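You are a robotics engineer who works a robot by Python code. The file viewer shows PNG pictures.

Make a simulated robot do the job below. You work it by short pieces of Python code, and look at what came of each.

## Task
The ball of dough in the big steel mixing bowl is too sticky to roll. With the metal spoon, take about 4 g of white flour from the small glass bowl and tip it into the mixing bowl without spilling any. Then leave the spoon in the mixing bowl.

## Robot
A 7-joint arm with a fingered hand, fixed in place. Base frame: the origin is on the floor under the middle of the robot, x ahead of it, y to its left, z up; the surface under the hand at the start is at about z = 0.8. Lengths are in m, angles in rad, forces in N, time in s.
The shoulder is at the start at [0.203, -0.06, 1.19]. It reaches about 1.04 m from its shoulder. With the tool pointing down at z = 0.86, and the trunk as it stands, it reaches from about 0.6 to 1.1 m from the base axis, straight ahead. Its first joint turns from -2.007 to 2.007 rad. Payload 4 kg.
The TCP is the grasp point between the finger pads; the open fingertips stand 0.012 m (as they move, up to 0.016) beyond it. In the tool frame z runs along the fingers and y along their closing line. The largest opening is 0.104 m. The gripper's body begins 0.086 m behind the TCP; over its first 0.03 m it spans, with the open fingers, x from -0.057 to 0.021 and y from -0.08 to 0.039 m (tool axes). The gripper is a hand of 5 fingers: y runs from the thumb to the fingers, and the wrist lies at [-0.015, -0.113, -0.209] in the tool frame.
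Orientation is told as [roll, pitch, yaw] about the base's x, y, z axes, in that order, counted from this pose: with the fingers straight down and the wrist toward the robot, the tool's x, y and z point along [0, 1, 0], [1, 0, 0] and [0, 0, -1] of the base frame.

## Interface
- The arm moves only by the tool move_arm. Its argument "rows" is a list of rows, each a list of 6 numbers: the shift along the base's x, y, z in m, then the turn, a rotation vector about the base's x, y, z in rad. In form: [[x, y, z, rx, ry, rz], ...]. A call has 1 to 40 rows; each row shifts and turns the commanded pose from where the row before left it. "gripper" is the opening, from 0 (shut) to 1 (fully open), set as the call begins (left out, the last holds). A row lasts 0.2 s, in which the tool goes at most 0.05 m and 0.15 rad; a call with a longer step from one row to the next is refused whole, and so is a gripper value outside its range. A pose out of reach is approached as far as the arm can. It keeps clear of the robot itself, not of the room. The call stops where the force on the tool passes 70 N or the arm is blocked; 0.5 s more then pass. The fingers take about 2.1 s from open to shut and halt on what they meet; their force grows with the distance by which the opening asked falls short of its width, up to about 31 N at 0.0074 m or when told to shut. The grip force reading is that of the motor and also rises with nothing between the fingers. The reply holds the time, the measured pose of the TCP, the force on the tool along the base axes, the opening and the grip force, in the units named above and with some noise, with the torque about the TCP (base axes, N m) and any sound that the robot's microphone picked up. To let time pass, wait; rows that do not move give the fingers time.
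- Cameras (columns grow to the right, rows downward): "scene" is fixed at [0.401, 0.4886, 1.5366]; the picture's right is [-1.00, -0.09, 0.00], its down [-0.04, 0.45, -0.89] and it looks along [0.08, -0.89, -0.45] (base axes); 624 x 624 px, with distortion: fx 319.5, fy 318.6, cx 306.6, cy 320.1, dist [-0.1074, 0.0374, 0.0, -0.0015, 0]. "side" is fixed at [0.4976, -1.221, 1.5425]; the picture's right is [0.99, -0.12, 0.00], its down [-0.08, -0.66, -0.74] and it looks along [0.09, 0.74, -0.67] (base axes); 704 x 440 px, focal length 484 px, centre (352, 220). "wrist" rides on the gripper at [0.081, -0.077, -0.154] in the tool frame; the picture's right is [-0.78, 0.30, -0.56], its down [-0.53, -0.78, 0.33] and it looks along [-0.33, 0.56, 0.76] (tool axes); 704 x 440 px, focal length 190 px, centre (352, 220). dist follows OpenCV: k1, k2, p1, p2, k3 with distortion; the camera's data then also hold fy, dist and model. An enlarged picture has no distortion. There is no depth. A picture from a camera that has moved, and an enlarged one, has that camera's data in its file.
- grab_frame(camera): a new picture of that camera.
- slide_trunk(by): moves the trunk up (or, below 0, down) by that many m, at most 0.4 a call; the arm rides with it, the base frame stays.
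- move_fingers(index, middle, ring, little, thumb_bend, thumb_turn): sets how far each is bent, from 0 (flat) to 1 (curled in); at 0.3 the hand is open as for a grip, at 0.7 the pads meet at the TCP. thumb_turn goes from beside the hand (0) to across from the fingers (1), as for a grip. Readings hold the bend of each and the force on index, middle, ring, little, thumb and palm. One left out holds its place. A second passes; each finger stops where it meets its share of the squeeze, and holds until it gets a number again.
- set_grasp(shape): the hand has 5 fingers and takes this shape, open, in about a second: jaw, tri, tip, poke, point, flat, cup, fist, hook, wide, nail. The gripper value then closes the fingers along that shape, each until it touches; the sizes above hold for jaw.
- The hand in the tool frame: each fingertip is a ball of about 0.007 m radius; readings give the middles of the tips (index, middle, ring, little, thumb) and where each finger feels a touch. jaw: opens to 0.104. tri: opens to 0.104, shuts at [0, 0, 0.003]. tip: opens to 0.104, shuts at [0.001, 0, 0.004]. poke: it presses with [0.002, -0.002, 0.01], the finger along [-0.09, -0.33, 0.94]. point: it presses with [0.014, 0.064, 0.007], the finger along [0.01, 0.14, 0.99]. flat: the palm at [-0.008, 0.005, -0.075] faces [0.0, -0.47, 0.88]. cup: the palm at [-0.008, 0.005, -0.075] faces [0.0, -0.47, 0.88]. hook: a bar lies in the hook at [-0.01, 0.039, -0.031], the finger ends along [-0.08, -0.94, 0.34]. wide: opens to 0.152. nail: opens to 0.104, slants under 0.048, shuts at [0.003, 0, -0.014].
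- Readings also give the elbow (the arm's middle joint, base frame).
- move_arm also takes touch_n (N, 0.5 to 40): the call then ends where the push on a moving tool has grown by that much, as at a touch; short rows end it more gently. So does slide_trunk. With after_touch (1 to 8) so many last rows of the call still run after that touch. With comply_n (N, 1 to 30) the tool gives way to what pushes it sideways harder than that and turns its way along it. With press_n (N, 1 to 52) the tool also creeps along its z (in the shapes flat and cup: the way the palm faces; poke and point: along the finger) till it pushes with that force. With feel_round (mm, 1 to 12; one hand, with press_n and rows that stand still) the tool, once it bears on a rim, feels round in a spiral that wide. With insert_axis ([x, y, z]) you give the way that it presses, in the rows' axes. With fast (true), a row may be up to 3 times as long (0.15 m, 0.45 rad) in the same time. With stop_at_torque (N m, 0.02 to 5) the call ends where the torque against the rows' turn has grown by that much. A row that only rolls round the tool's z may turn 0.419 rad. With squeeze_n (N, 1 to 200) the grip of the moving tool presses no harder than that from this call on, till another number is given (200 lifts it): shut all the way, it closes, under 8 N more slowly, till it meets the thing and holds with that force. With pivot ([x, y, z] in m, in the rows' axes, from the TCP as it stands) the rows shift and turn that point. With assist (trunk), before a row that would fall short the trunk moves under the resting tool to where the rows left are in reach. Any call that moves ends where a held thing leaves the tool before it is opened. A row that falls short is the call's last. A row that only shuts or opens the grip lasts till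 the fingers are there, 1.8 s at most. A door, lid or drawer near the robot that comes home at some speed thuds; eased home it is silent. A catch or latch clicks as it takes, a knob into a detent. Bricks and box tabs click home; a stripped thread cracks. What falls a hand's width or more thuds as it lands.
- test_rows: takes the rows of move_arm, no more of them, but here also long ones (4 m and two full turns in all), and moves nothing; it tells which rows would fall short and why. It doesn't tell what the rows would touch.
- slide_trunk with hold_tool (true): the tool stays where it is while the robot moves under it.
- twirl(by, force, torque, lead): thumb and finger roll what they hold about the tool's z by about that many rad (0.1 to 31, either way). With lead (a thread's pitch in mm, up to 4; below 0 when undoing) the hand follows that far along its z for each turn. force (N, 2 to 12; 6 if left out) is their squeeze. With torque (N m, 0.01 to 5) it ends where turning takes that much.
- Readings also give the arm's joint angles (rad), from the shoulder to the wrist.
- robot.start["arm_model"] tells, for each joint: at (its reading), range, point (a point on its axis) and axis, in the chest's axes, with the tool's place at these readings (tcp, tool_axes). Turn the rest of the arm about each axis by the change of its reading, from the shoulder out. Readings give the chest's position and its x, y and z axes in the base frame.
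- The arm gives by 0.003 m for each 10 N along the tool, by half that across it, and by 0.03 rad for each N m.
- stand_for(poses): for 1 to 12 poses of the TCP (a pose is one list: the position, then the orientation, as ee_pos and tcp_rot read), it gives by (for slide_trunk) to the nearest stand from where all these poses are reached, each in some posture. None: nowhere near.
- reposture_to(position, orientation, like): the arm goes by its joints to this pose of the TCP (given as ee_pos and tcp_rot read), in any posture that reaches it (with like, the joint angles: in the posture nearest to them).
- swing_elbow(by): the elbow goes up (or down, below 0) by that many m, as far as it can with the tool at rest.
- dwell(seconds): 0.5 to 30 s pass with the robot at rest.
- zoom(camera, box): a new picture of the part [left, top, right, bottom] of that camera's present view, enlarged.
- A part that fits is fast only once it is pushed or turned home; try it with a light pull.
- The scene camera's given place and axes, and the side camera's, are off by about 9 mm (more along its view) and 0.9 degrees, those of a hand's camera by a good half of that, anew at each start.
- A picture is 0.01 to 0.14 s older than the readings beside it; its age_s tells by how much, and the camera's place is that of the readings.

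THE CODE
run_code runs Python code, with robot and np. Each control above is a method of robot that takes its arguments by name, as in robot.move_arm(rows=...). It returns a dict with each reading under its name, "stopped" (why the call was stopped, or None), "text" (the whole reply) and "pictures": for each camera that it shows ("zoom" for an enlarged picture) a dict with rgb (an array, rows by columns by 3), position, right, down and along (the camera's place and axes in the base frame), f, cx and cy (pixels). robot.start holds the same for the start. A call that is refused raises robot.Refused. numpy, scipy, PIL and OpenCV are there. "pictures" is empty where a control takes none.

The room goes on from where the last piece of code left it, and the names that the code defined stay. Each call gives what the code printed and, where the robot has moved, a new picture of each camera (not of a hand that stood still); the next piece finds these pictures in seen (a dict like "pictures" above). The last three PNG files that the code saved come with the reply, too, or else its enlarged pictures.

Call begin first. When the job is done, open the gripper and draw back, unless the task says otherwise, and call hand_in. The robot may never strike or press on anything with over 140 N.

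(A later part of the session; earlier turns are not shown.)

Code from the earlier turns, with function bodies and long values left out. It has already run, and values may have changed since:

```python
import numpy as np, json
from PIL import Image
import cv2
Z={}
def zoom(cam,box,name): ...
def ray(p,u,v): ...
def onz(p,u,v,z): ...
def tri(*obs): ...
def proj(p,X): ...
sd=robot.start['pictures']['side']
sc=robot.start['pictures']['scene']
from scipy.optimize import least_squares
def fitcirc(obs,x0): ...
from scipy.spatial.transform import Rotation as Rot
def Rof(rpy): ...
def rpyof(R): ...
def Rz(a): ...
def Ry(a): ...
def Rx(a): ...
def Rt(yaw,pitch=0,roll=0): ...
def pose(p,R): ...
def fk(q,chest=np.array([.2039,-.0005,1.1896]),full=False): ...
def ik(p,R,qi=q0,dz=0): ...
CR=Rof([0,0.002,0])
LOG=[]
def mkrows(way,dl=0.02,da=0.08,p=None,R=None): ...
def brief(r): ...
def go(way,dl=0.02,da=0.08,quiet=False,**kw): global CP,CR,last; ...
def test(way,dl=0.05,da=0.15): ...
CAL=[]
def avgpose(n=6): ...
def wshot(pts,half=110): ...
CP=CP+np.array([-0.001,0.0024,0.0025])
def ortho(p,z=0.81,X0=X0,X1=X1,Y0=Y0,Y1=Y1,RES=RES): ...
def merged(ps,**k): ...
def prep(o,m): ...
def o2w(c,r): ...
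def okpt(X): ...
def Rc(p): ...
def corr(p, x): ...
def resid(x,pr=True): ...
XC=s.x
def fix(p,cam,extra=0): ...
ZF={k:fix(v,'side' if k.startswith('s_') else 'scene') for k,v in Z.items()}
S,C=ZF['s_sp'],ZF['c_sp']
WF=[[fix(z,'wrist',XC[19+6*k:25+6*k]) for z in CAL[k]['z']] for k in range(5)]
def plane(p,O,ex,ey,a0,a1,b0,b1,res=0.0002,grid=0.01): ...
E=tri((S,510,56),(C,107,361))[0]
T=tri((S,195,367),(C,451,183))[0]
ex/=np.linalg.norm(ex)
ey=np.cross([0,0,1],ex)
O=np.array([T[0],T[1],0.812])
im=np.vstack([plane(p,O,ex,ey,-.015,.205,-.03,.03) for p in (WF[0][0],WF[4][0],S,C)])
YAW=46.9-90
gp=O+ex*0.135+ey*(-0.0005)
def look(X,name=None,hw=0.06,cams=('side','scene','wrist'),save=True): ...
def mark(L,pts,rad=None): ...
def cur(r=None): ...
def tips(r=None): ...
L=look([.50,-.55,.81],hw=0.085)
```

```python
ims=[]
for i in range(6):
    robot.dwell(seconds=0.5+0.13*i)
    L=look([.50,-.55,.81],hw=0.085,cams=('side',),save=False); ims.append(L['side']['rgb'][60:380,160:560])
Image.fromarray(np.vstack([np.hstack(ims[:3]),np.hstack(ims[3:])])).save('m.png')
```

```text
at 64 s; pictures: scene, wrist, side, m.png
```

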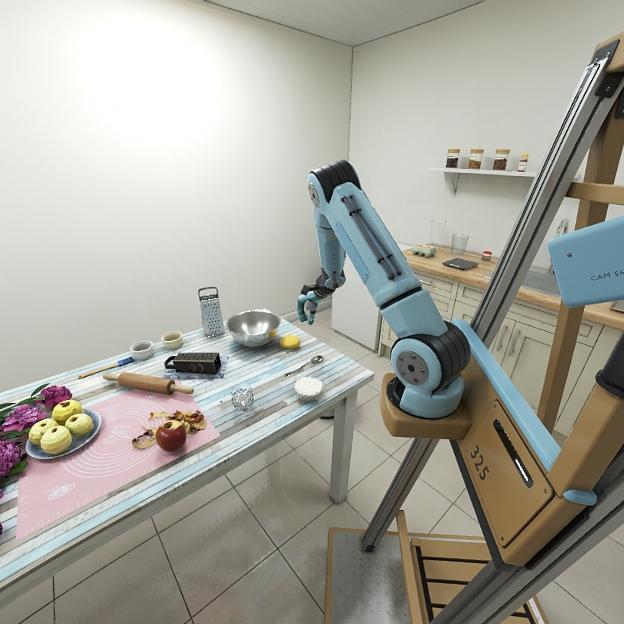

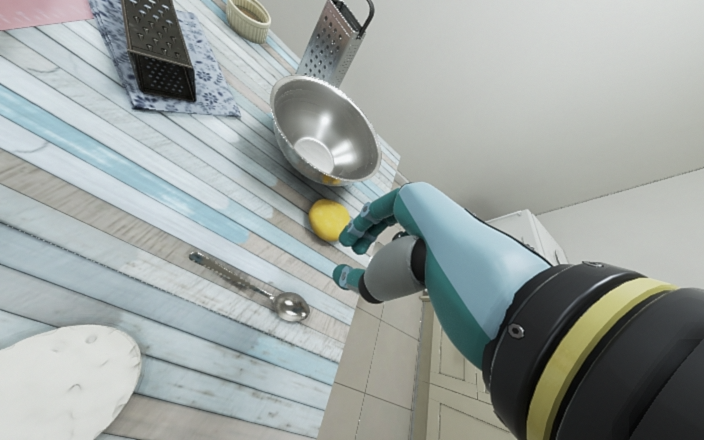

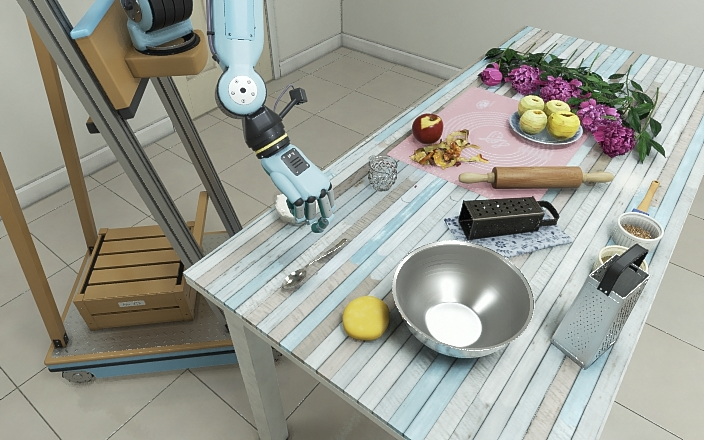

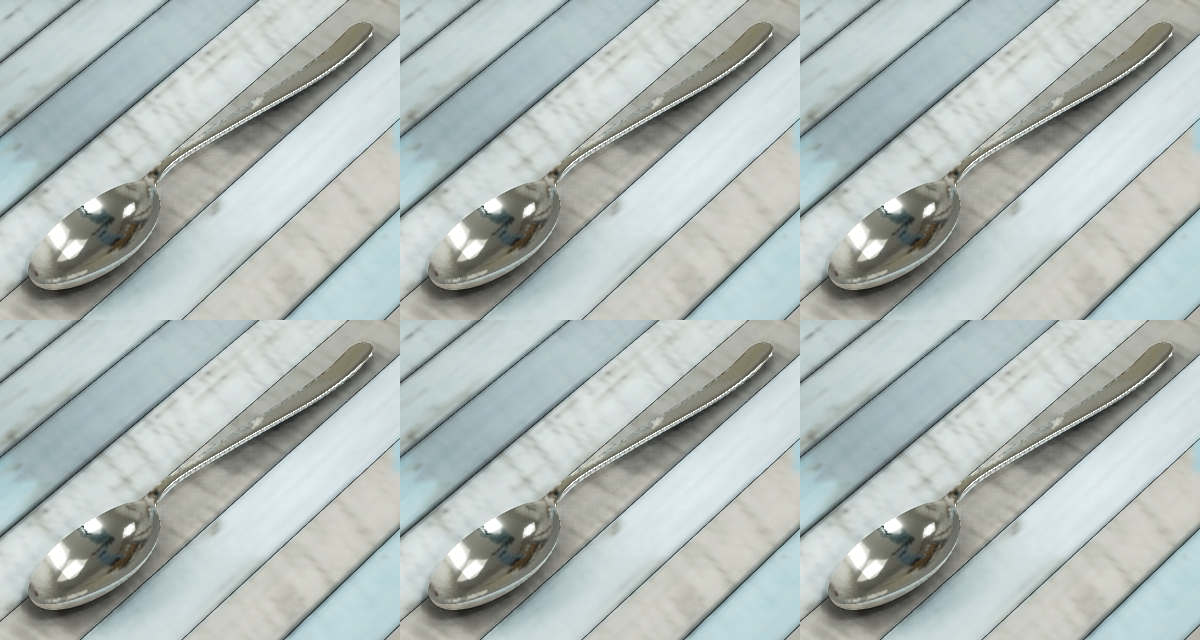

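```python
from scipy.interpolate import PchipInterpolator as PI
from scipy.spatial import cKDTree
# spoon frame: origin under the tip on the table, x to the handle's end, z up as it lay at the start
th=np.linspace(0,2*np.pi,241)
def rimpts(th=th):
    t=-np.cos(th);s=0.0305*(1+t);w=0.0198*np.sign(np.sin(th))*np.abs(1-t*t)**0.56
    return np.c_[s,w,0.0124+0.0012*t+0.0016*t*t]
RIM=rimpts()
hs=np.array([61,68,80,100,130,150,170,180,186.5])/1e3
hz=PI(hs,np.array([15.3,16.3,16.2,13.2,6.8,3.8,2.0,2.6,3.6])/1e3)
hw_=PI(np.array([61,68,80,100,130,150,170,181,185,186.5])/1e3,np.array([3.5,2.4,2.4,3.2,4.9,5.7,6.0,5.6,3.5,0.3])/1e3)
ss=np.linspace(.061,.1865,130)
HAN=np.r_[np.c_[ss,hw_(ss),hz(ss)],np.c_[ss,-hw_(ss),hz(ss)][::-1]]
def projN(p,X):
    d=np.atleast_2d(X)-p['position'];z=d@p['along'];return np.c_[p['cx']+p['f']*(d@p['right'])/z,p['cy']+p['f']*(d@p['down'])/z]
def overlay(L,sp,Rs,extra=(),pre='z_',scale=1):
    out={}
    for cam,p in L.items():
        im=cv2.resize(np.ascontiguousarray(p['rgb']),None,fx=scale,fy=scale,interpolation=cv2.INTER_CUBIC)
        for P in (sp+RIM@Rs.T,sp+HAN@Rs.T)+tuple(extra):
            for u,v in projN(p,P)[::4]*scale: cv2.circle(im,(int(u),int(v)),1,(255,0,0),-1)
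        out[cam]=im
        if pre: Image.fromarray(im).save(f'{pre}{cam}.png')
    return out
def fitsp(L,ann,sp,Rs,free=None):
    def f(x):
        R=Rs@Rot.from_rotvec(x[3:]).as_matrix();c=np.array([.06,0,.012]);t=sp+Rs@c+x[:3]-R@c;r=[]
        for cam,a in ann.items():
            p=L[cam];sc_=((t-p['position'])@p['along'])/p['f']*1e3
            for key,P in (('rim',RIM),('han',HAN)):
                if key not in a: continue
                U=projN(p,t+P@R.T)
                for q in a[key]:
                    A=U[:-1];Bv=U[1:]-A;tt=np.clip(((q-A)*Bv).sum(1)/np.maximum((Bv*Bv).sum(1),1e-9),0,1);D=q-A-tt[:,None]*Bv;k=np.argmin((D*D).sum(1))
                    r.append(np.linalg.norm(D[k])*np.sign(Bv[k,0]*D[k,1]-Bv[k,1]*D[k,0])*sc_)
            for key,P in (('tip',RIM[0]),('neck',[.061,0,.0153]),('end',[.1865,0,.0036])):
                if key in a: r+=list((projN(p,t+R@np.array(P))[0]-a[key])*sc_*0.5)
        return np.r_[r,x[3:]*0.3],t,R
    s=least_squares(lambda x:f(x)[0],np.zeros(6),x_scale=[1e-3]*3+[1e-2]*3);r,t,R=f(s.x)
    print('rms mm',np.sqrt(np.mean(r**2)).round(2),'origin',t,'yaw,pitch,roll',Rot.from_matrix(R).as_euler('ZYX',degrees=True))
    return t,R
L=look([.50,-.55,.81],hw=0.085,save=False)
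ann={'side':dict(tip=(191,338),neck=(313,240),end=(530,86),rim=[(205,297),(240,268),(280,246),(318,272),(290,310),(250,335),(215,348)],han=[(400,155),(470,121),(420,174),(490,133)]),
'scene':dict(tip=(550,208),neck=(380,276),end=(3,472),rim=[(378,240),(410,207),(470,189),(520,190),(545,250),(500,293),(450,306),(405,298)],han=[(200,358),(100,415),(200,393),(100,455)]),
'wrist':dict(tip=(538,312),neck=(403,251),end=(77,88),rim=[(430,234),(465,228),(510,246),(538,282),(500,340),(450,334),(412,303)],han=[(200,121),(280,172),(180,152),(280,199)])}
sp,Rs=fitsp(L,ann,np.array([.43,-.61,.8007]),Rz(np.radians(38)))
o=overlay(L,sp,Rs)
for s_ in (.12,.135,.15): print(s_,sp+Rs@[s_,0,hz(s_)],sp+Rs@[s_,hw_(s_),hz(s_)],sp+Rs@[s_,-hw_(s_),hz(s_)])
```

```text
rms mm 1.03 origin [ 0.442  -0.6089  0.8013] yaw,pitch,roll [ 44.3246  -0.1701 -17.3391]
0.12 [ 0.526  -0.5232  0.8101] [ 0.5231 -0.5202  0.8088] [ 0.5289 -0.5262  0.8114]
0.135 [ 0.5373 -0.5133  0.8073] [ 0.5339 -0.5098  0.8058] [ 0.5407 -0.5168  0.8089]
0.15 [ 0.5485 -0.5033  0.8053] [ 0.5447 -0.4994  0.8036] [ 0.5523 -0.5072  0.807 ]
at 64 s; pictures: z_side.png, z_scene.png, z_wrist.png
```

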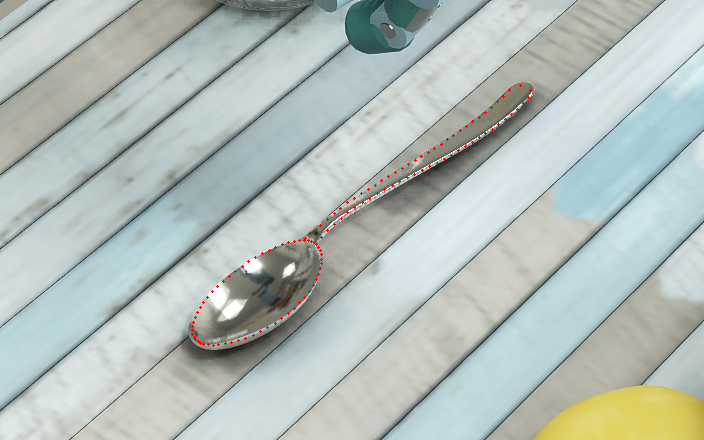

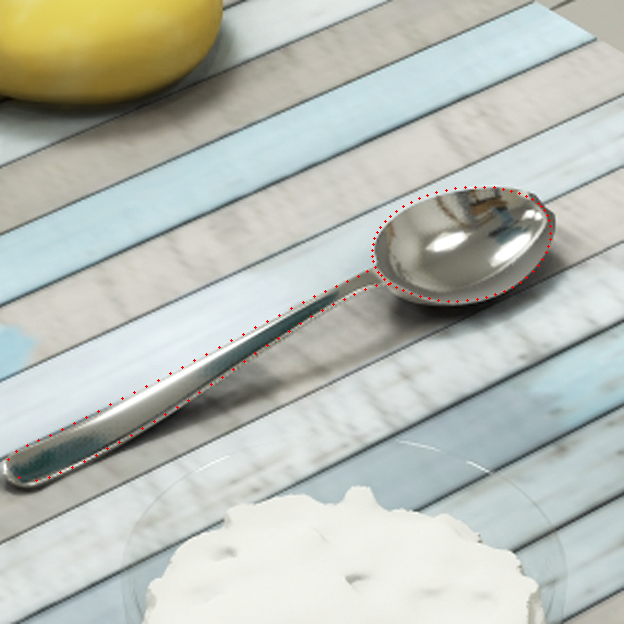

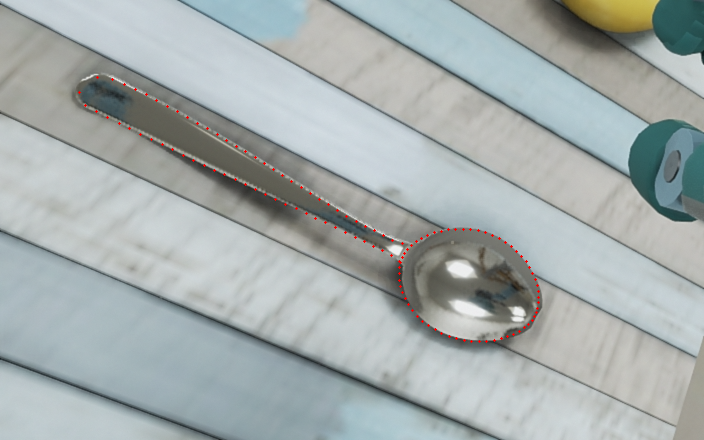

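```python
YAW=44.3-90
Rp=Rt(YAW,0,-8); thumb=np.array([0.0005,-0.016,0.0035])
tp=sp+Rs@[.168,-.001,hz(.168)]
def tcp_for(pt_tool,X,R): return np.array(X)-R@pt_tool
p1=tcp_for(thumb,[tp[0],tp[1],0.90],Rp); p2=tcp_for(thumb,[tp[0],tp[1],0.826],Rp)
test([(p1,Rp),(p2,Rp)])
go((p1,Rp),dl=0.02); go((p2,Rp),dl=0.01)
L=look([.52,-.53,.81],hw=0.075,save=False); o=overlay(L,sp,Rs,extra=(np.repeat(tips()[[4]],4,0),)); print(tips())
```

```text
every row is in reach
fingertips at the last pose, as now bent (base frame): [[0.589, -0.509, 0.831], [0.577, -0.521, 0.831], [0.545, -0.511, 0.886], [0.535, -0.517, 0.893], [0.562, -0.493, 0.827]]
t 65.8 pos [0.5732, -0.5029, 0.9046] rot [-0.003, -0.143, -0.797] F [0.6, 0.2, -0.3] T [0.03, -0.02, -0.04] w 0.0166 ff [0.0, 0.1, 0.0, 0.0, 0.0, 0.0] stopped None
   > joints allow a turn about the tool's z of: [6.109, -3.84]
  err [ 0.0004  0.0002 -0.0011] [-0.004 -0.     0.   ] q [0.457, 0.897, -0.571, 2.171, 2.649, 0.75, -2.477]
t 68.0 pos [0.5742, -0.5037, 0.8331] rot [-0.003, -0.143, -0.797] F [0.1, -0.7, -0.9] T [0.02, 0.0, 0.01] w 0.0166 ff [0.0, 0.0, 0.0, 0.0, 0.1, 0.1] stopped None
   > joints allow a turn about the tool's z of: [0.175, -1.745]
  err [ 0.0014 -0.0006  0.0014] [-0.004 -0.     0.   ] q [0.435, 1.1, -0.581, 2.108, 2.74, 0.867, -2.45]
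[[ 0.591  -0.5094  0.8314]
 [ 0.5784 -0.5207  0.8306]
 [ 0.5461 -0.5103  0.8864]
 [ 0.5372 -0.5172  0.8932]
 [ 0.564  -0.4923  0.8273]]
at 68 s; pictures: scene, wrist, side, z_side.png, z_scene.png, z_wrist.png
```

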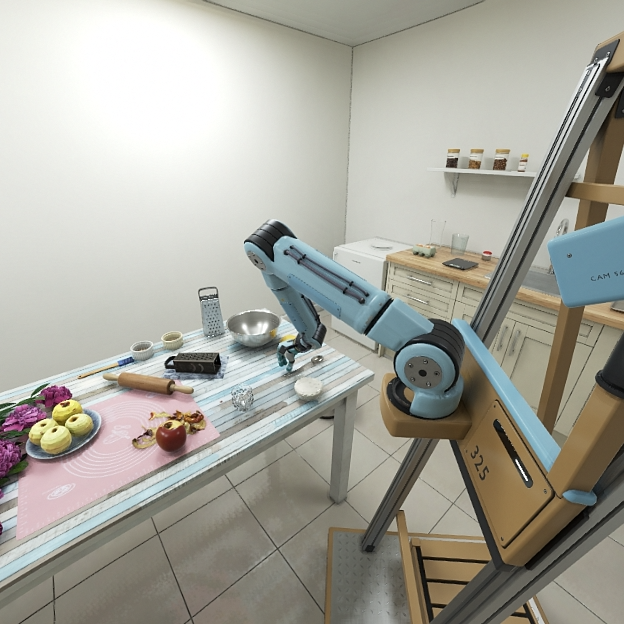

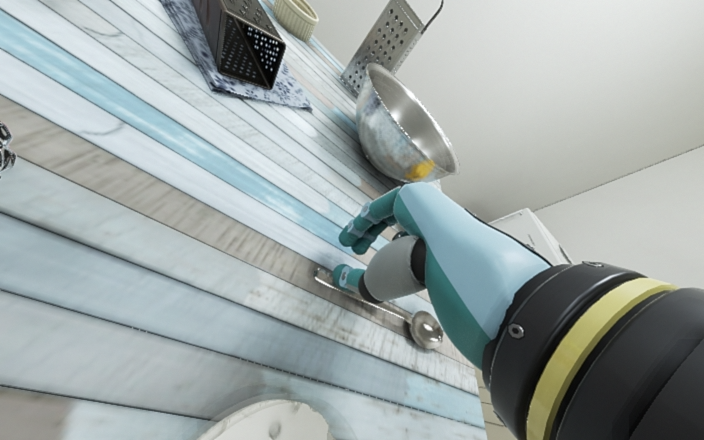

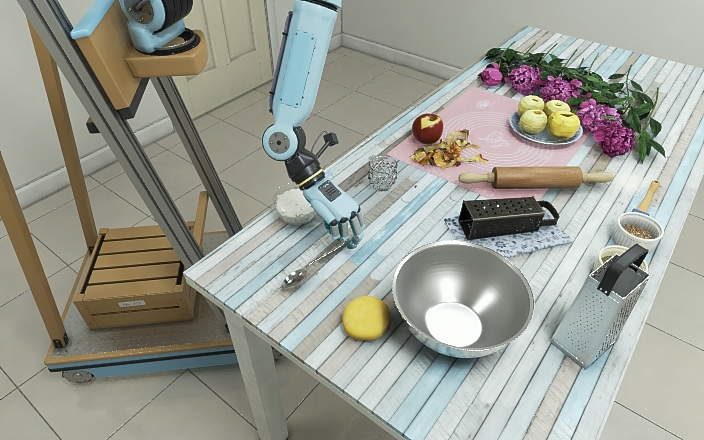

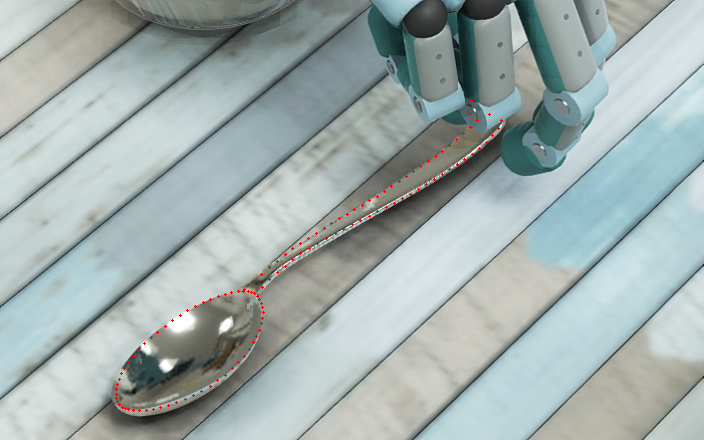

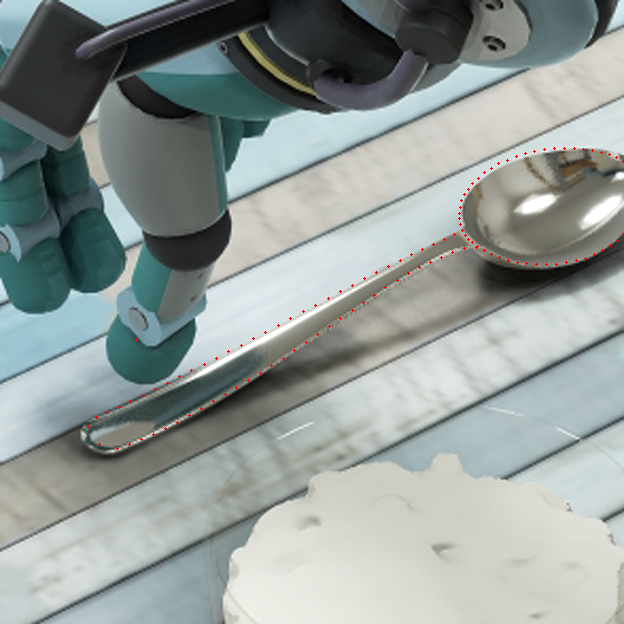

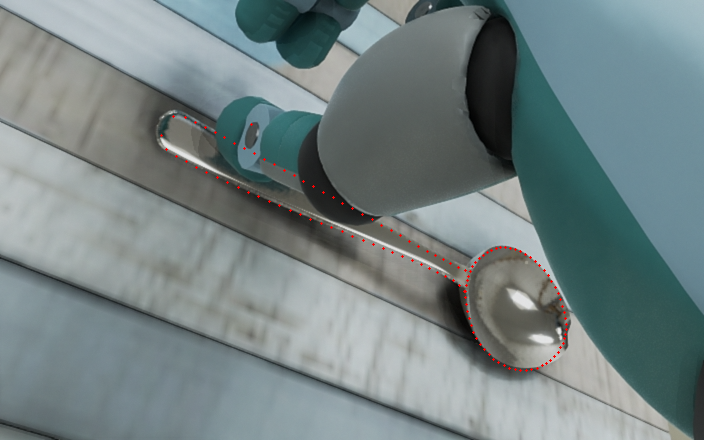

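```python
r=go((CP+[0,0,-0.010],CR),dl=0.004)
r=go((CP+[0,0,-0.012],CR),dl=0.001,touch_n=2.0)
print(r['text']); print(tips())
L=look([.50,-.55,.81],hw=0.08,save=False); o=overlay(L,sp,Rs)
```

```text
t 69.0 pos [0.5725, -0.5044, 0.8217] rot [-0.003, -0.143, -0.797] F [0.0, 0.2, -0.8] T [-0.02, -0.02, 0.0] w 0.0166 ff [0.0, 0.0, 0.1, 0.0, 0.0, 0.0] stopped None
   > joints allow a turn about the tool's z of: [0.175, -1.745]
  err [-0.0003 -0.0013  0.    ] [-0.004 -0.     0.   ] q [0.436, 1.126, -0.578, 2.094, 2.752, 0.878, -2.45]
t 71.1 pos [0.5727, -0.5034, 0.8175] rot [-0.003, -0.143, -0.797] F [0.6, 0.1, 0.6] T [0.0, 0.04, 0.03] w 0.0173 ff [0.1, 0.0, 0.0, 0.1, 0.8, 0.0] stopped stopped in row 8: the force on the tool changed by as much as was asked; the commanded pose now lies on the row's line, as far along as the tool got
   > touch: [-, -, -, -, [0.0029, -0.0192, 0.0117]]
   > joints allow a turn about the tool's z of: [0.175, -1.745]
   > stopped in row 8: the force on the tool changed by as much as was asked; the commanded pose now lies on the row's line, as far along as the tool got
time: 71.1
ee_pos: [0.5727, -0.5034, 0.8175]
tcp_rot: [-0.003, -0.143, -0.797]
contact_force: [0.6, 0.1, 0.6]
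wrist_torque: [0.0, 0.04, 0.03]
grip_width: 0.0173
grasp_force: 0.0
shape: tri
bend: [0.64, 0.64, 0.95, 0.96, 0.63, 1.0]
finger forces: [0.1, 0.0, 0.0, 0.1, 0.8, 0.0]
fingertips: [[0.008, 0.0154, 0.0039], [-0.0089, 0.0146, 0.0047], [-0.0249, -0.0072, -0.0548], [-0.0361, -0.0075, -0.0617], [0.0007, -0.016, 0.0036]]
touch: [-, -, -, -, [0.0029, -0.0192, 0.0117]]
joint angles: [0.433, 1.138, -0.578, 2.093, 2.758, 0.885, -2.45]
elbow: [0.5574, -0.2493, 1.3384]
joints allow a turn about the tool's z of: [0.175, -1.745]
trunk travel left (down, up): [-0.724, 0.186]
chest position: [0.2041, -0.0011, 1.1889]
chest axes: [[1.0, 0.0, -0.0009], [0.0, 1.0, 0.0009], [0.0009, -0.0009, 1.0]]
stopped in row 8: the force on the tool changed by as much as was asked; the commanded pose now lies on the row's line, as far along as the tool got
[[ 0.5895 -0.5091  0.8158]
 [ 0.5769 -0.5204  0.815 ]
 [ 0.5446 -0.51    0.8708]
 [ 0.5357 -0.5169  0.8776]
 [ 0.5625 -0.492   0.8117]]
at 71 s; pictures: scene, wrist, side, z_side.png, z_scene.png, z_wrist.png
```

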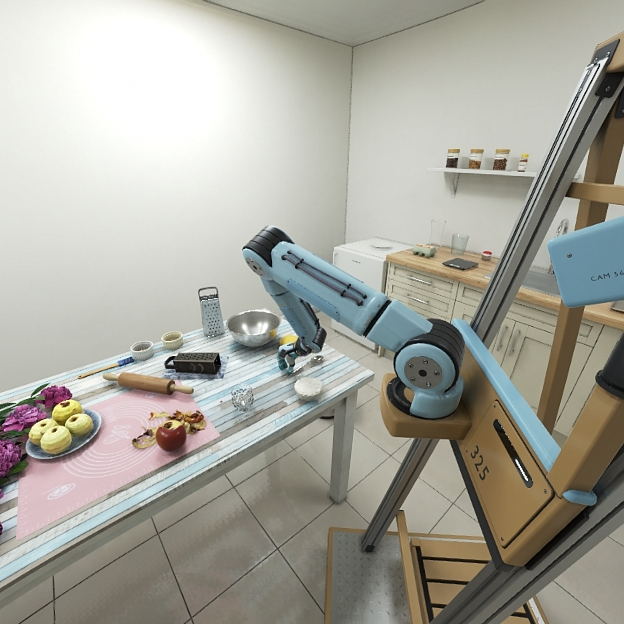

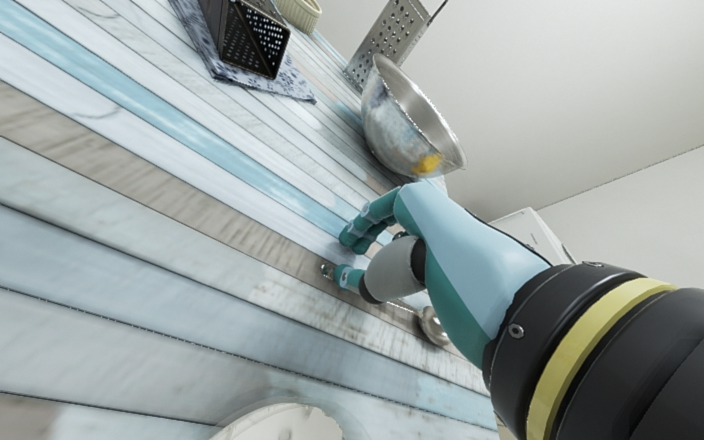

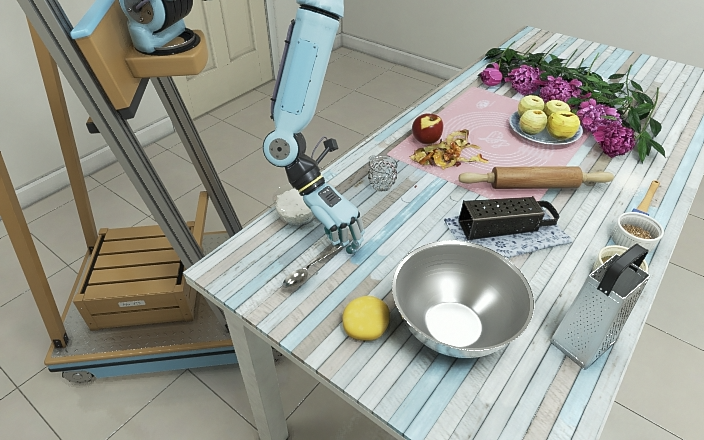

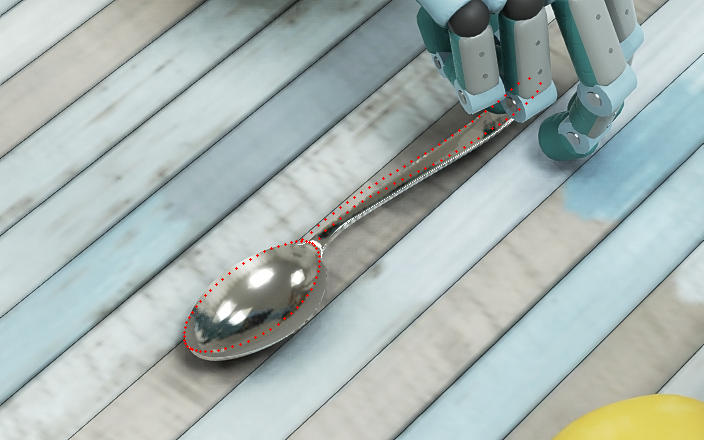

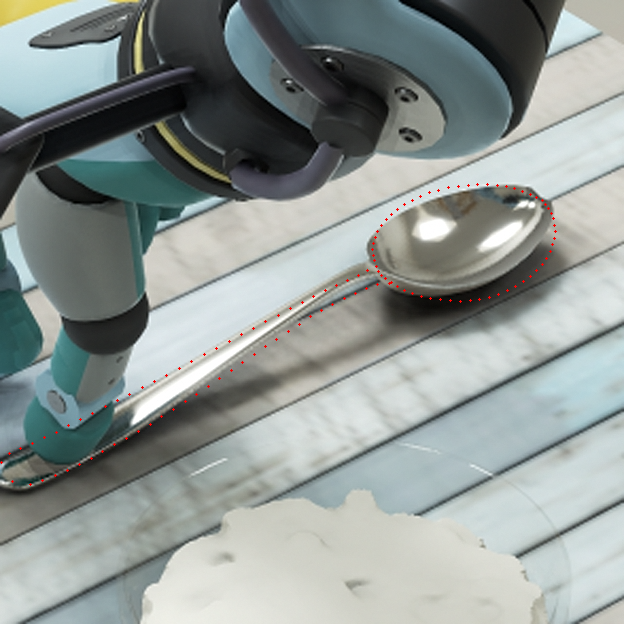

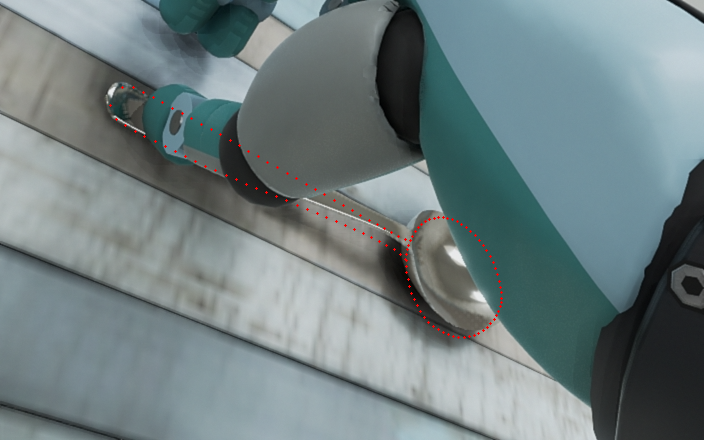

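```python
go((CP+[0,0,0.006],CR),dl=0.001,quiet=True)
go((CP+[0,0,0.06],Rt(YAW)),dl=0.012,da=0.04)
go((np.array([.50,-.61,.93]),Rt(YAW)),dl=0.02)
robot.dwell(seconds=1)
L=look([.51,-.55,.81],hw=0.085)
```

```text
t 74.0 pos [0.5722, -0.5046, 0.8833] rot [0.001, 0.0, -0.795] F [0.0, -0.1, -0.4] T [-0.01, -0.01, 0.03] w 0.018 ff [0.0, 0.1, 0.0, 0.0, 0.1, 0.0] stopped None
   > joints allow a turn about the tool's z of: [6.109, -3.665]
  err [-0.0005 -0.0012 -0.0002] [ 0.001 -0.001  0.003] q [0.475, 0.923, -0.557, 2.082, 2.452, 0.599, -2.299]
t 75.8 pos [0.5011, -0.6101, 0.9298] rot [0.002, 0.001, -0.795] F [-0.3, 0.4, -0.6] T [-0.02, 0.03, 0.02] w 0.018 ff [0.1, 0.0, 0.1, 0.0, 0.0, 0.0] stopped None
   > joints allow a turn about the tool's z of: [6.283, -3.316]
  err [ 0.0011 -0.0001 -0.0002] [ 0.002 -0.001  0.003] q [0.771, 0.852, -0.513, 1.932, 2.035, 0.565, -2.126]
at 77 s; pictures: scene, wrist, side, z_side.png, z_scene.png, z_wrist.png
```

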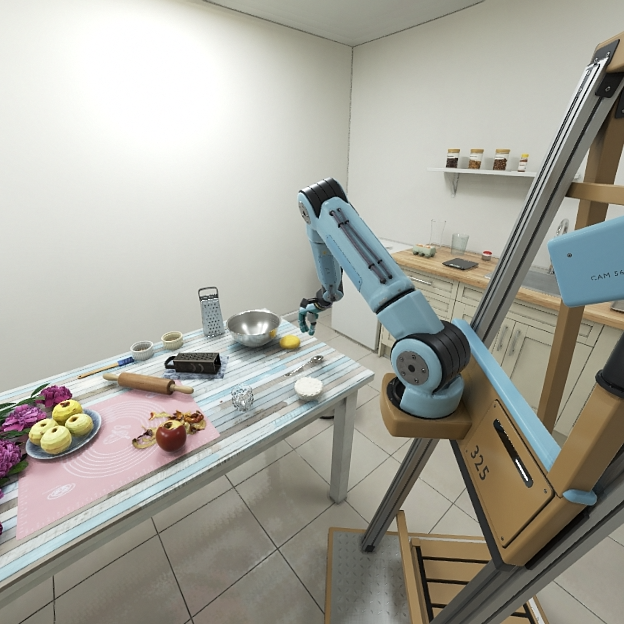

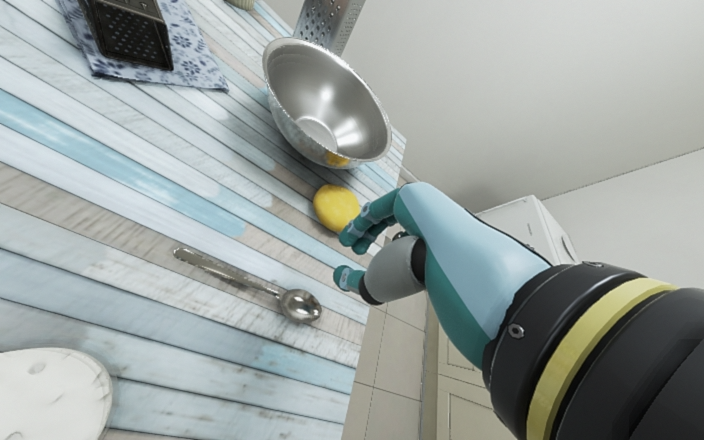

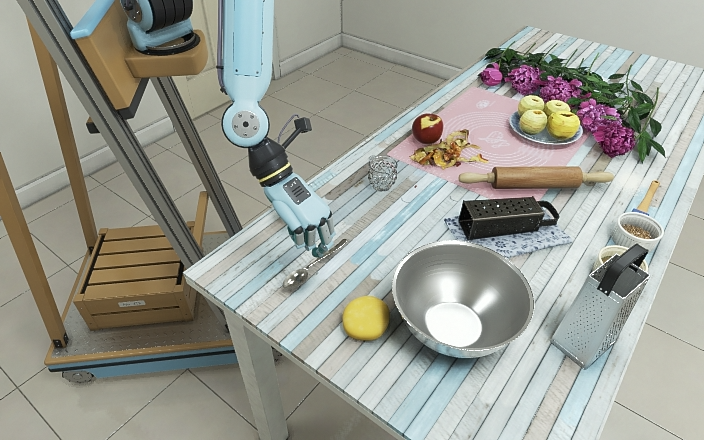

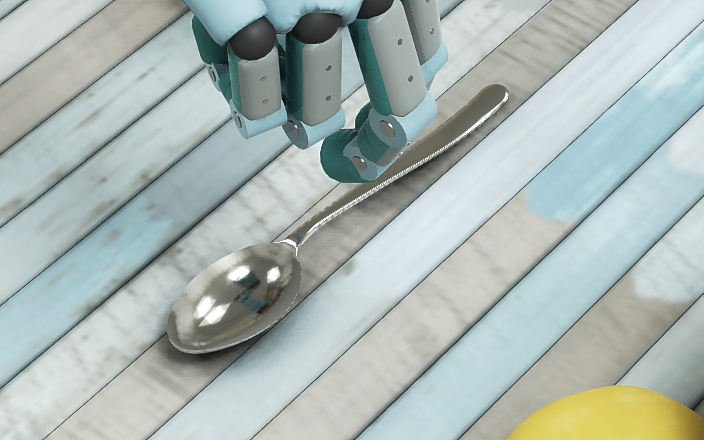

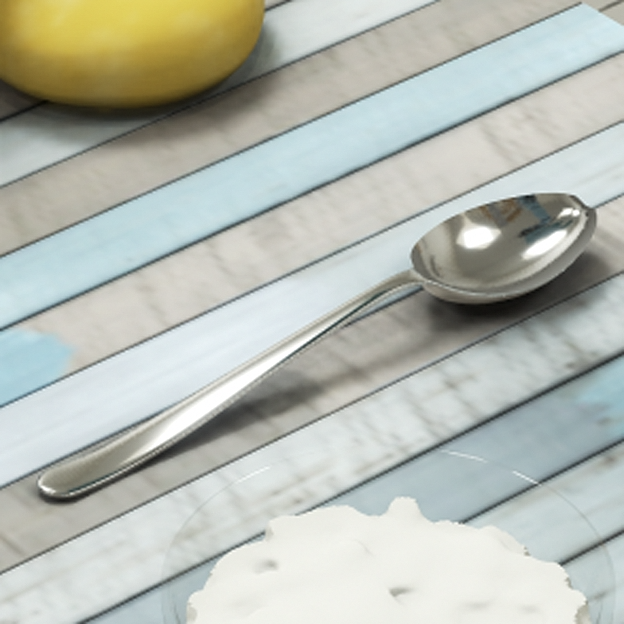

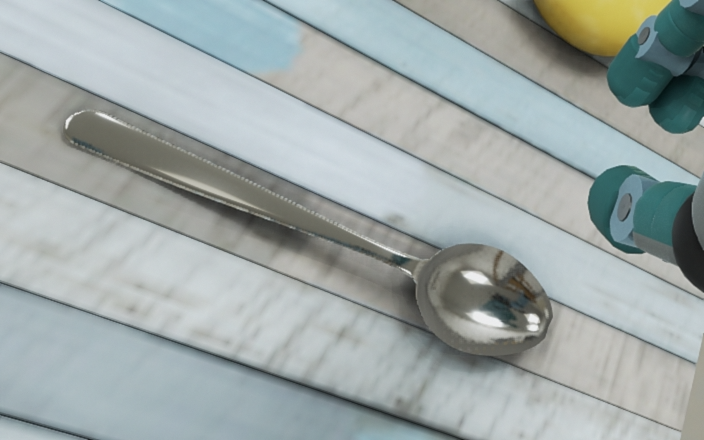

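```python
ann={'side':dict(tip=(171,341),neck=(291,243),end=(503,88),rim=[(178,298),(210,265),(255,245),(300,275),(278,318),(240,341),(200,351)],han=[(450,117),(470,128),(410,168)]),
'scene':dict(tip=(591,208),neck=(415,275),end=(40,486),rim=[(414,247),(450,218),(510,197),(560,194),(580,242),(530,280),(480,294),(440,288)],han=[(250,360),(140,427),(250,386),(140,458)]),
'wrist':dict(tip=(549,325),neck=(416,268),end=(64,122),rim=[(440,250),(475,244),(520,262),(546,293),(510,354),(460,349),(424,320)],han=[(200,152),(300,207),(180,186),(290,227)])}
sp,Rs=fitsp(L,ann,sp,Rz(np.radians(44)))
o=overlay(L,sp,Rs,pre=None);Image.fromarray(o['wrist']).save('m.png')
for s_ in (.12,.135,.15): print(s_,sp+Rs@[s_,0,hz(s_)],sp+Rs@[s_,hw_(s_),hz(s_)],sp+Rs@[s_,-hw_(s_),hz(s_)])
YAW=np.degrees(np.arctan2(Rs[1,0],Rs[0,0]))-90
SG=0.132
gp=sp+Rs@[SG,0,hz(SG)]
go((np.array([gp[0],gp[1],.88]),Rt(YAW)),dl=0.015)
go((np.array([gp[0],gp[1],.829]),Rt(YAW)),dl=0.008)
r=go((CP,CR)); print(r['fingertips'])
L=look(gp+[-.012,-.012,0.005],hw=0.05,save=False); o=overlay(L,sp,Rs,pre=None)
Image.fromarray(np.hstack([np.vstack([o['side'],o['wrist']]),cv2.resize(o['scene'],(880,880))])).save('m2.png')
print((tips()-sp)@Rs)
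```

```text
rms mm 0.76 origin [ 0.4414 -0.6082  0.8019] yaw,pitch,roll [44.2758  0.282  -2.0497]
0.12 [ 0.5271 -0.5242  0.8101] [ 0.5241 -0.5211  0.81  ] [ 0.5301 -0.5273  0.8103]
0.135 [ 0.5379 -0.5138  0.8072] [ 0.5343 -0.5101  0.807 ] [ 0.5415 -0.5175  0.8074]
0.15 [ 0.5487 -0.5034  0.8049] [ 0.5447 -0.4993  0.8047] [ 0.5527 -0.5075  0.8052]
t 78.9 pos [0.5352, -0.5161, 0.8794] rot [0.001, 0.0, -0.798] F [0.0, -0.2, 0.1] T [0.03, -0.02, 0.01] w 0.018 ff [0.1, 0.0, 0.0, 0.0, 0.0, 0.0] stopped None
   > joints allow a turn about the tool's z of: [6.109, -3.665]
  err [-0.0005 -0.0002 -0.0006] [ 0.001 -0.001  0.   ] q [0.553, 0.925, -0.553, 2.11, 2.429, 0.653, -2.351]
t 80.8 pos [0.5367, -0.5158, 0.8266] rot [0.003, 0.002, -0.796] F [-0.2, -0.1, 0.0] T [-0.02, 0.0, -0.02] w 0.018 ff [0.0, 0.1, 0.0, 0.0, 0.0, 0.0] stopped None
   > joints allow a turn about the tool's z of: [6.109, -3.665]
  err [ 0.001   0.0001 -0.0024] [ 0.004 -0.001  0.002] q [0.541, 1.058, -0.553, 2.068, 2.515, 0.726, -2.372]
t 81.0 pos [0.5368, -0.5159, 0.8266] rot [0.003, 0.002, -0.796] F [-0.43, -0.16, -0.38] T [-0.01, 0.0, -0.01] w 0.018 ff [0.1, 0.0, 0.1, 0.1, 0.0, 0.1] stopped None
   > joints allow a turn about the tool's z of: [6.109, -3.665]
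  err [ 0.0011 -0.     -0.0024] [ 0.004 -0.001  0.002] q [0.541, 1.058, -0.555, 2.068, 2.517, 0.728, -2.372]
[[0.008, 0.0154, 0.0039], [-0.0089, 0.0146, 0.0047], [-0.0249, -0.0072, -0.0548], [-0.0361, -0.0075, -0.0617], [0.0003, -0.0169, 0.003]]
[[ 0.1407 -0.0167  0.0209]
 [ 0.1238 -0.0159  0.02  ]
 [ 0.1073  0.0037  0.0802]
 [ 0.096   0.0037  0.087 ]
 [ 0.1329  0.0156  0.023 ]]
at 81 s; pictures: scene, wrist, side, m.png, m2.png
```

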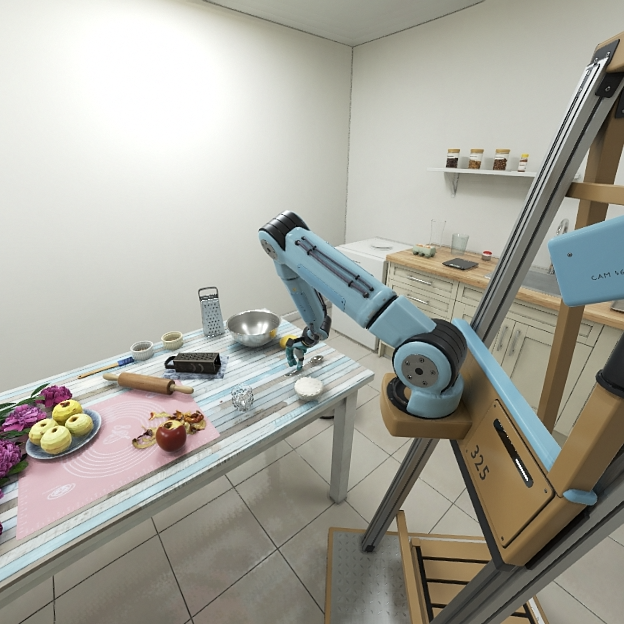

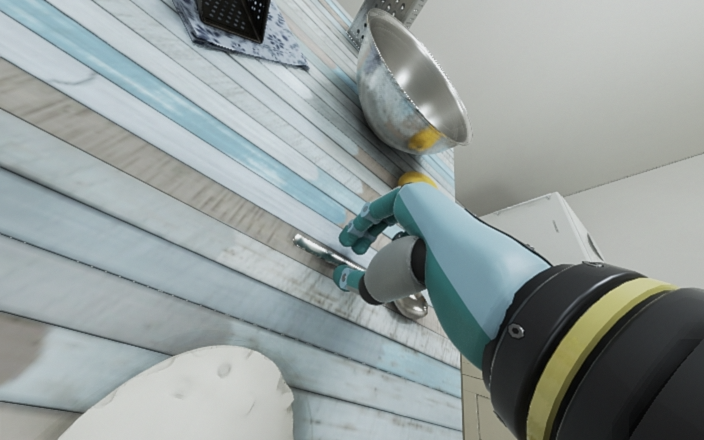

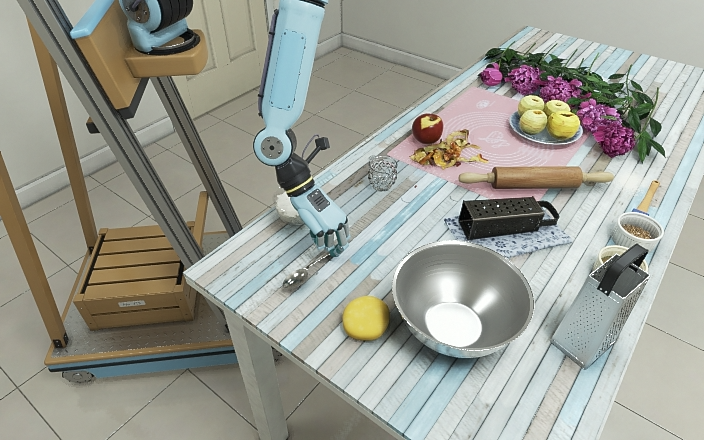

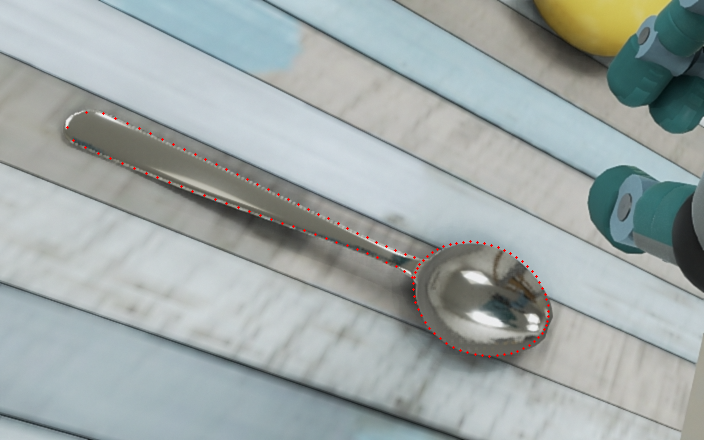

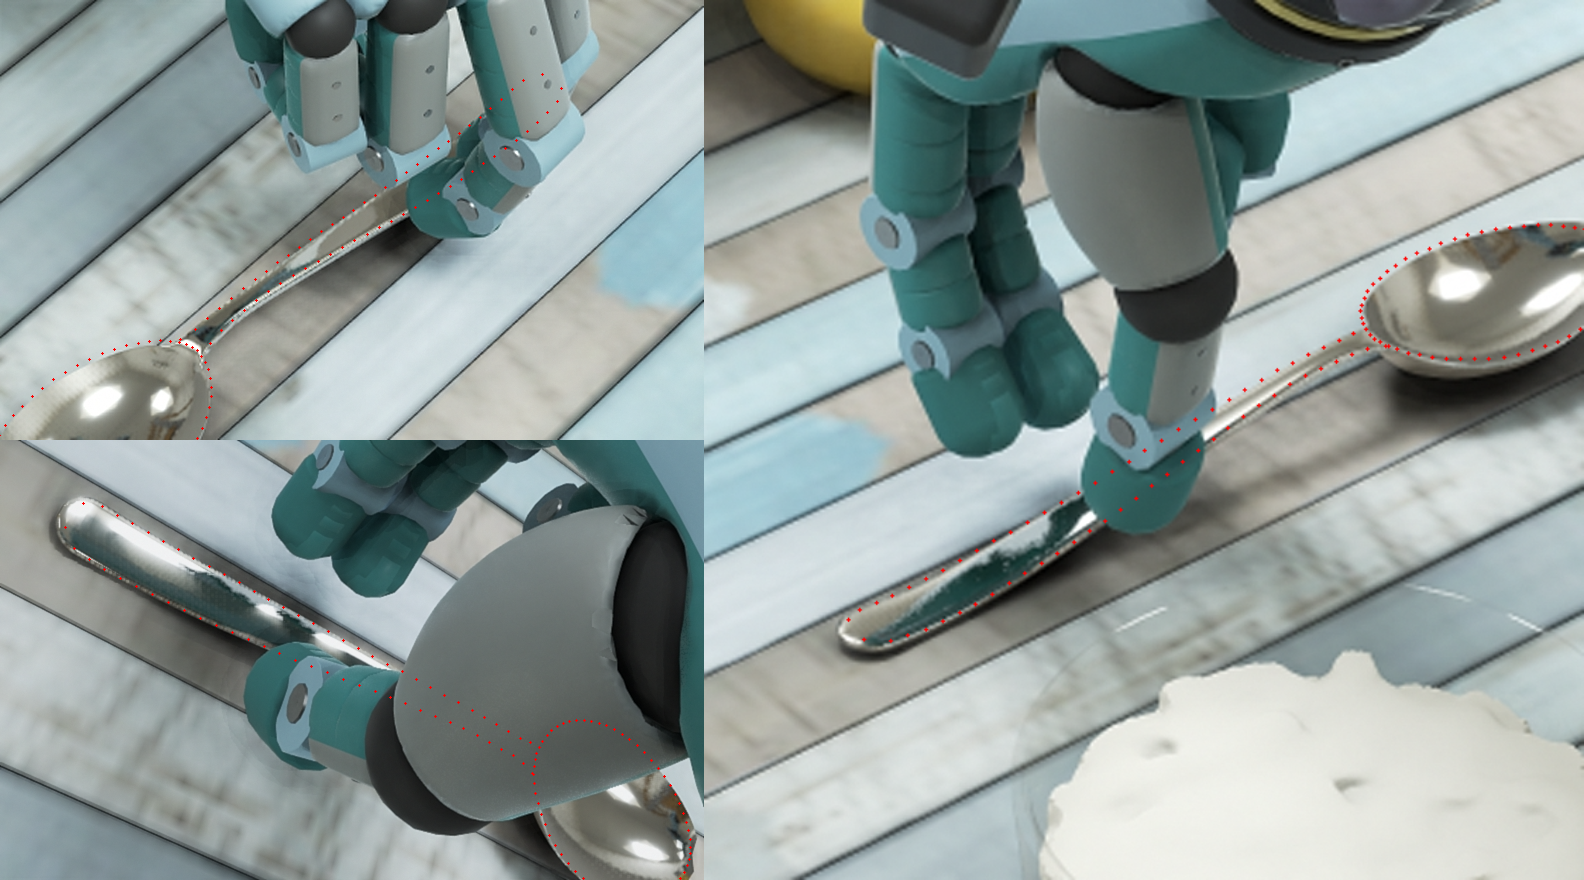

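```python
SG=0.128
gp=sp+Rs@[SG,0.0003,hz(SG)]
go((np.array([gp[0],gp[1],.821]),Rt(YAW)),dl=0.003)
r=go((CP+[0,0,-0.014],CR),dl=0.001,touch_n=2.0)
print((tips()-sp)@Rs, tips()[:,2])
def shot(X,hw=0.05,ov=None,extra=(),name='m2.png'):
    L=look(X,hw=hw,save=False)
    o=overlay(L,*ov,extra=extra,pre=None) if ov else {k:v['rgb'] for k,v in L.items()}
    Image.fromarray(np.hstack([np.vstack([o['side'],o['wrist']]),cv2.resize(o['scene'],(880,880),interpolation=cv2.INTER_CUBIC)])).save(name); return L
L=shot(gp+[-.012,-.012,0.005],ov=(sp,Rs))
```

```text
t 82.0 pos [0.5324, -0.5174, 0.82] rot [0.003, 0.001, -0.796] F [-0.2, 0.2, -0.6] T [-0.01, -0.02, 0.0] w 0.018 ff [0.1, 0.0, 0.0, 0.1, 0.0, 0.0] stopped None
   > joints allow a turn about the tool's z of: [6.109, -3.665]
  err [-0.0003  0.001  -0.001 ] [ 0.003 -0.001  0.002] q [0.56, 1.075, -0.539, 2.061, 2.531, 0.735, -2.395]
t 84.5 pos [0.5316, -0.5175, 0.8117] rot [0.003, 0.002, -0.796] F [-1.5, 0.2, 1.6] T [-0.01, 0.08, 0.02] w 0.0179 ff [0.1, 0.0, 0.0, 0.0, 1.1, 0.0] stopped stopped in row 10: the force on the tool changed by as much as was asked; the commanded pose now lies on the row's line, as far along as the tool got
   > touch: [-, -, -, -, [0.0046, -0.0204, 0.0116]]
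   > joints allow a turn about the tool's z of: [6.109, -3.665]
   > stopped in row 10: the force on the tool changed by as much as was asked; the commanded pose now lies on the row's line, as far along as the tool got
[[ 0.1359 -0.0136  0.0061]
 [ 0.119  -0.0128  0.0052]
 [ 0.1025  0.0067  0.0653]
 [ 0.0913  0.0067  0.0722]
 [ 0.128   0.0178  0.0075]] [0.8078 0.8069 0.8664 0.8733 0.8081]
at 85 s; pictures: scene, wrist, side, m2.png
```

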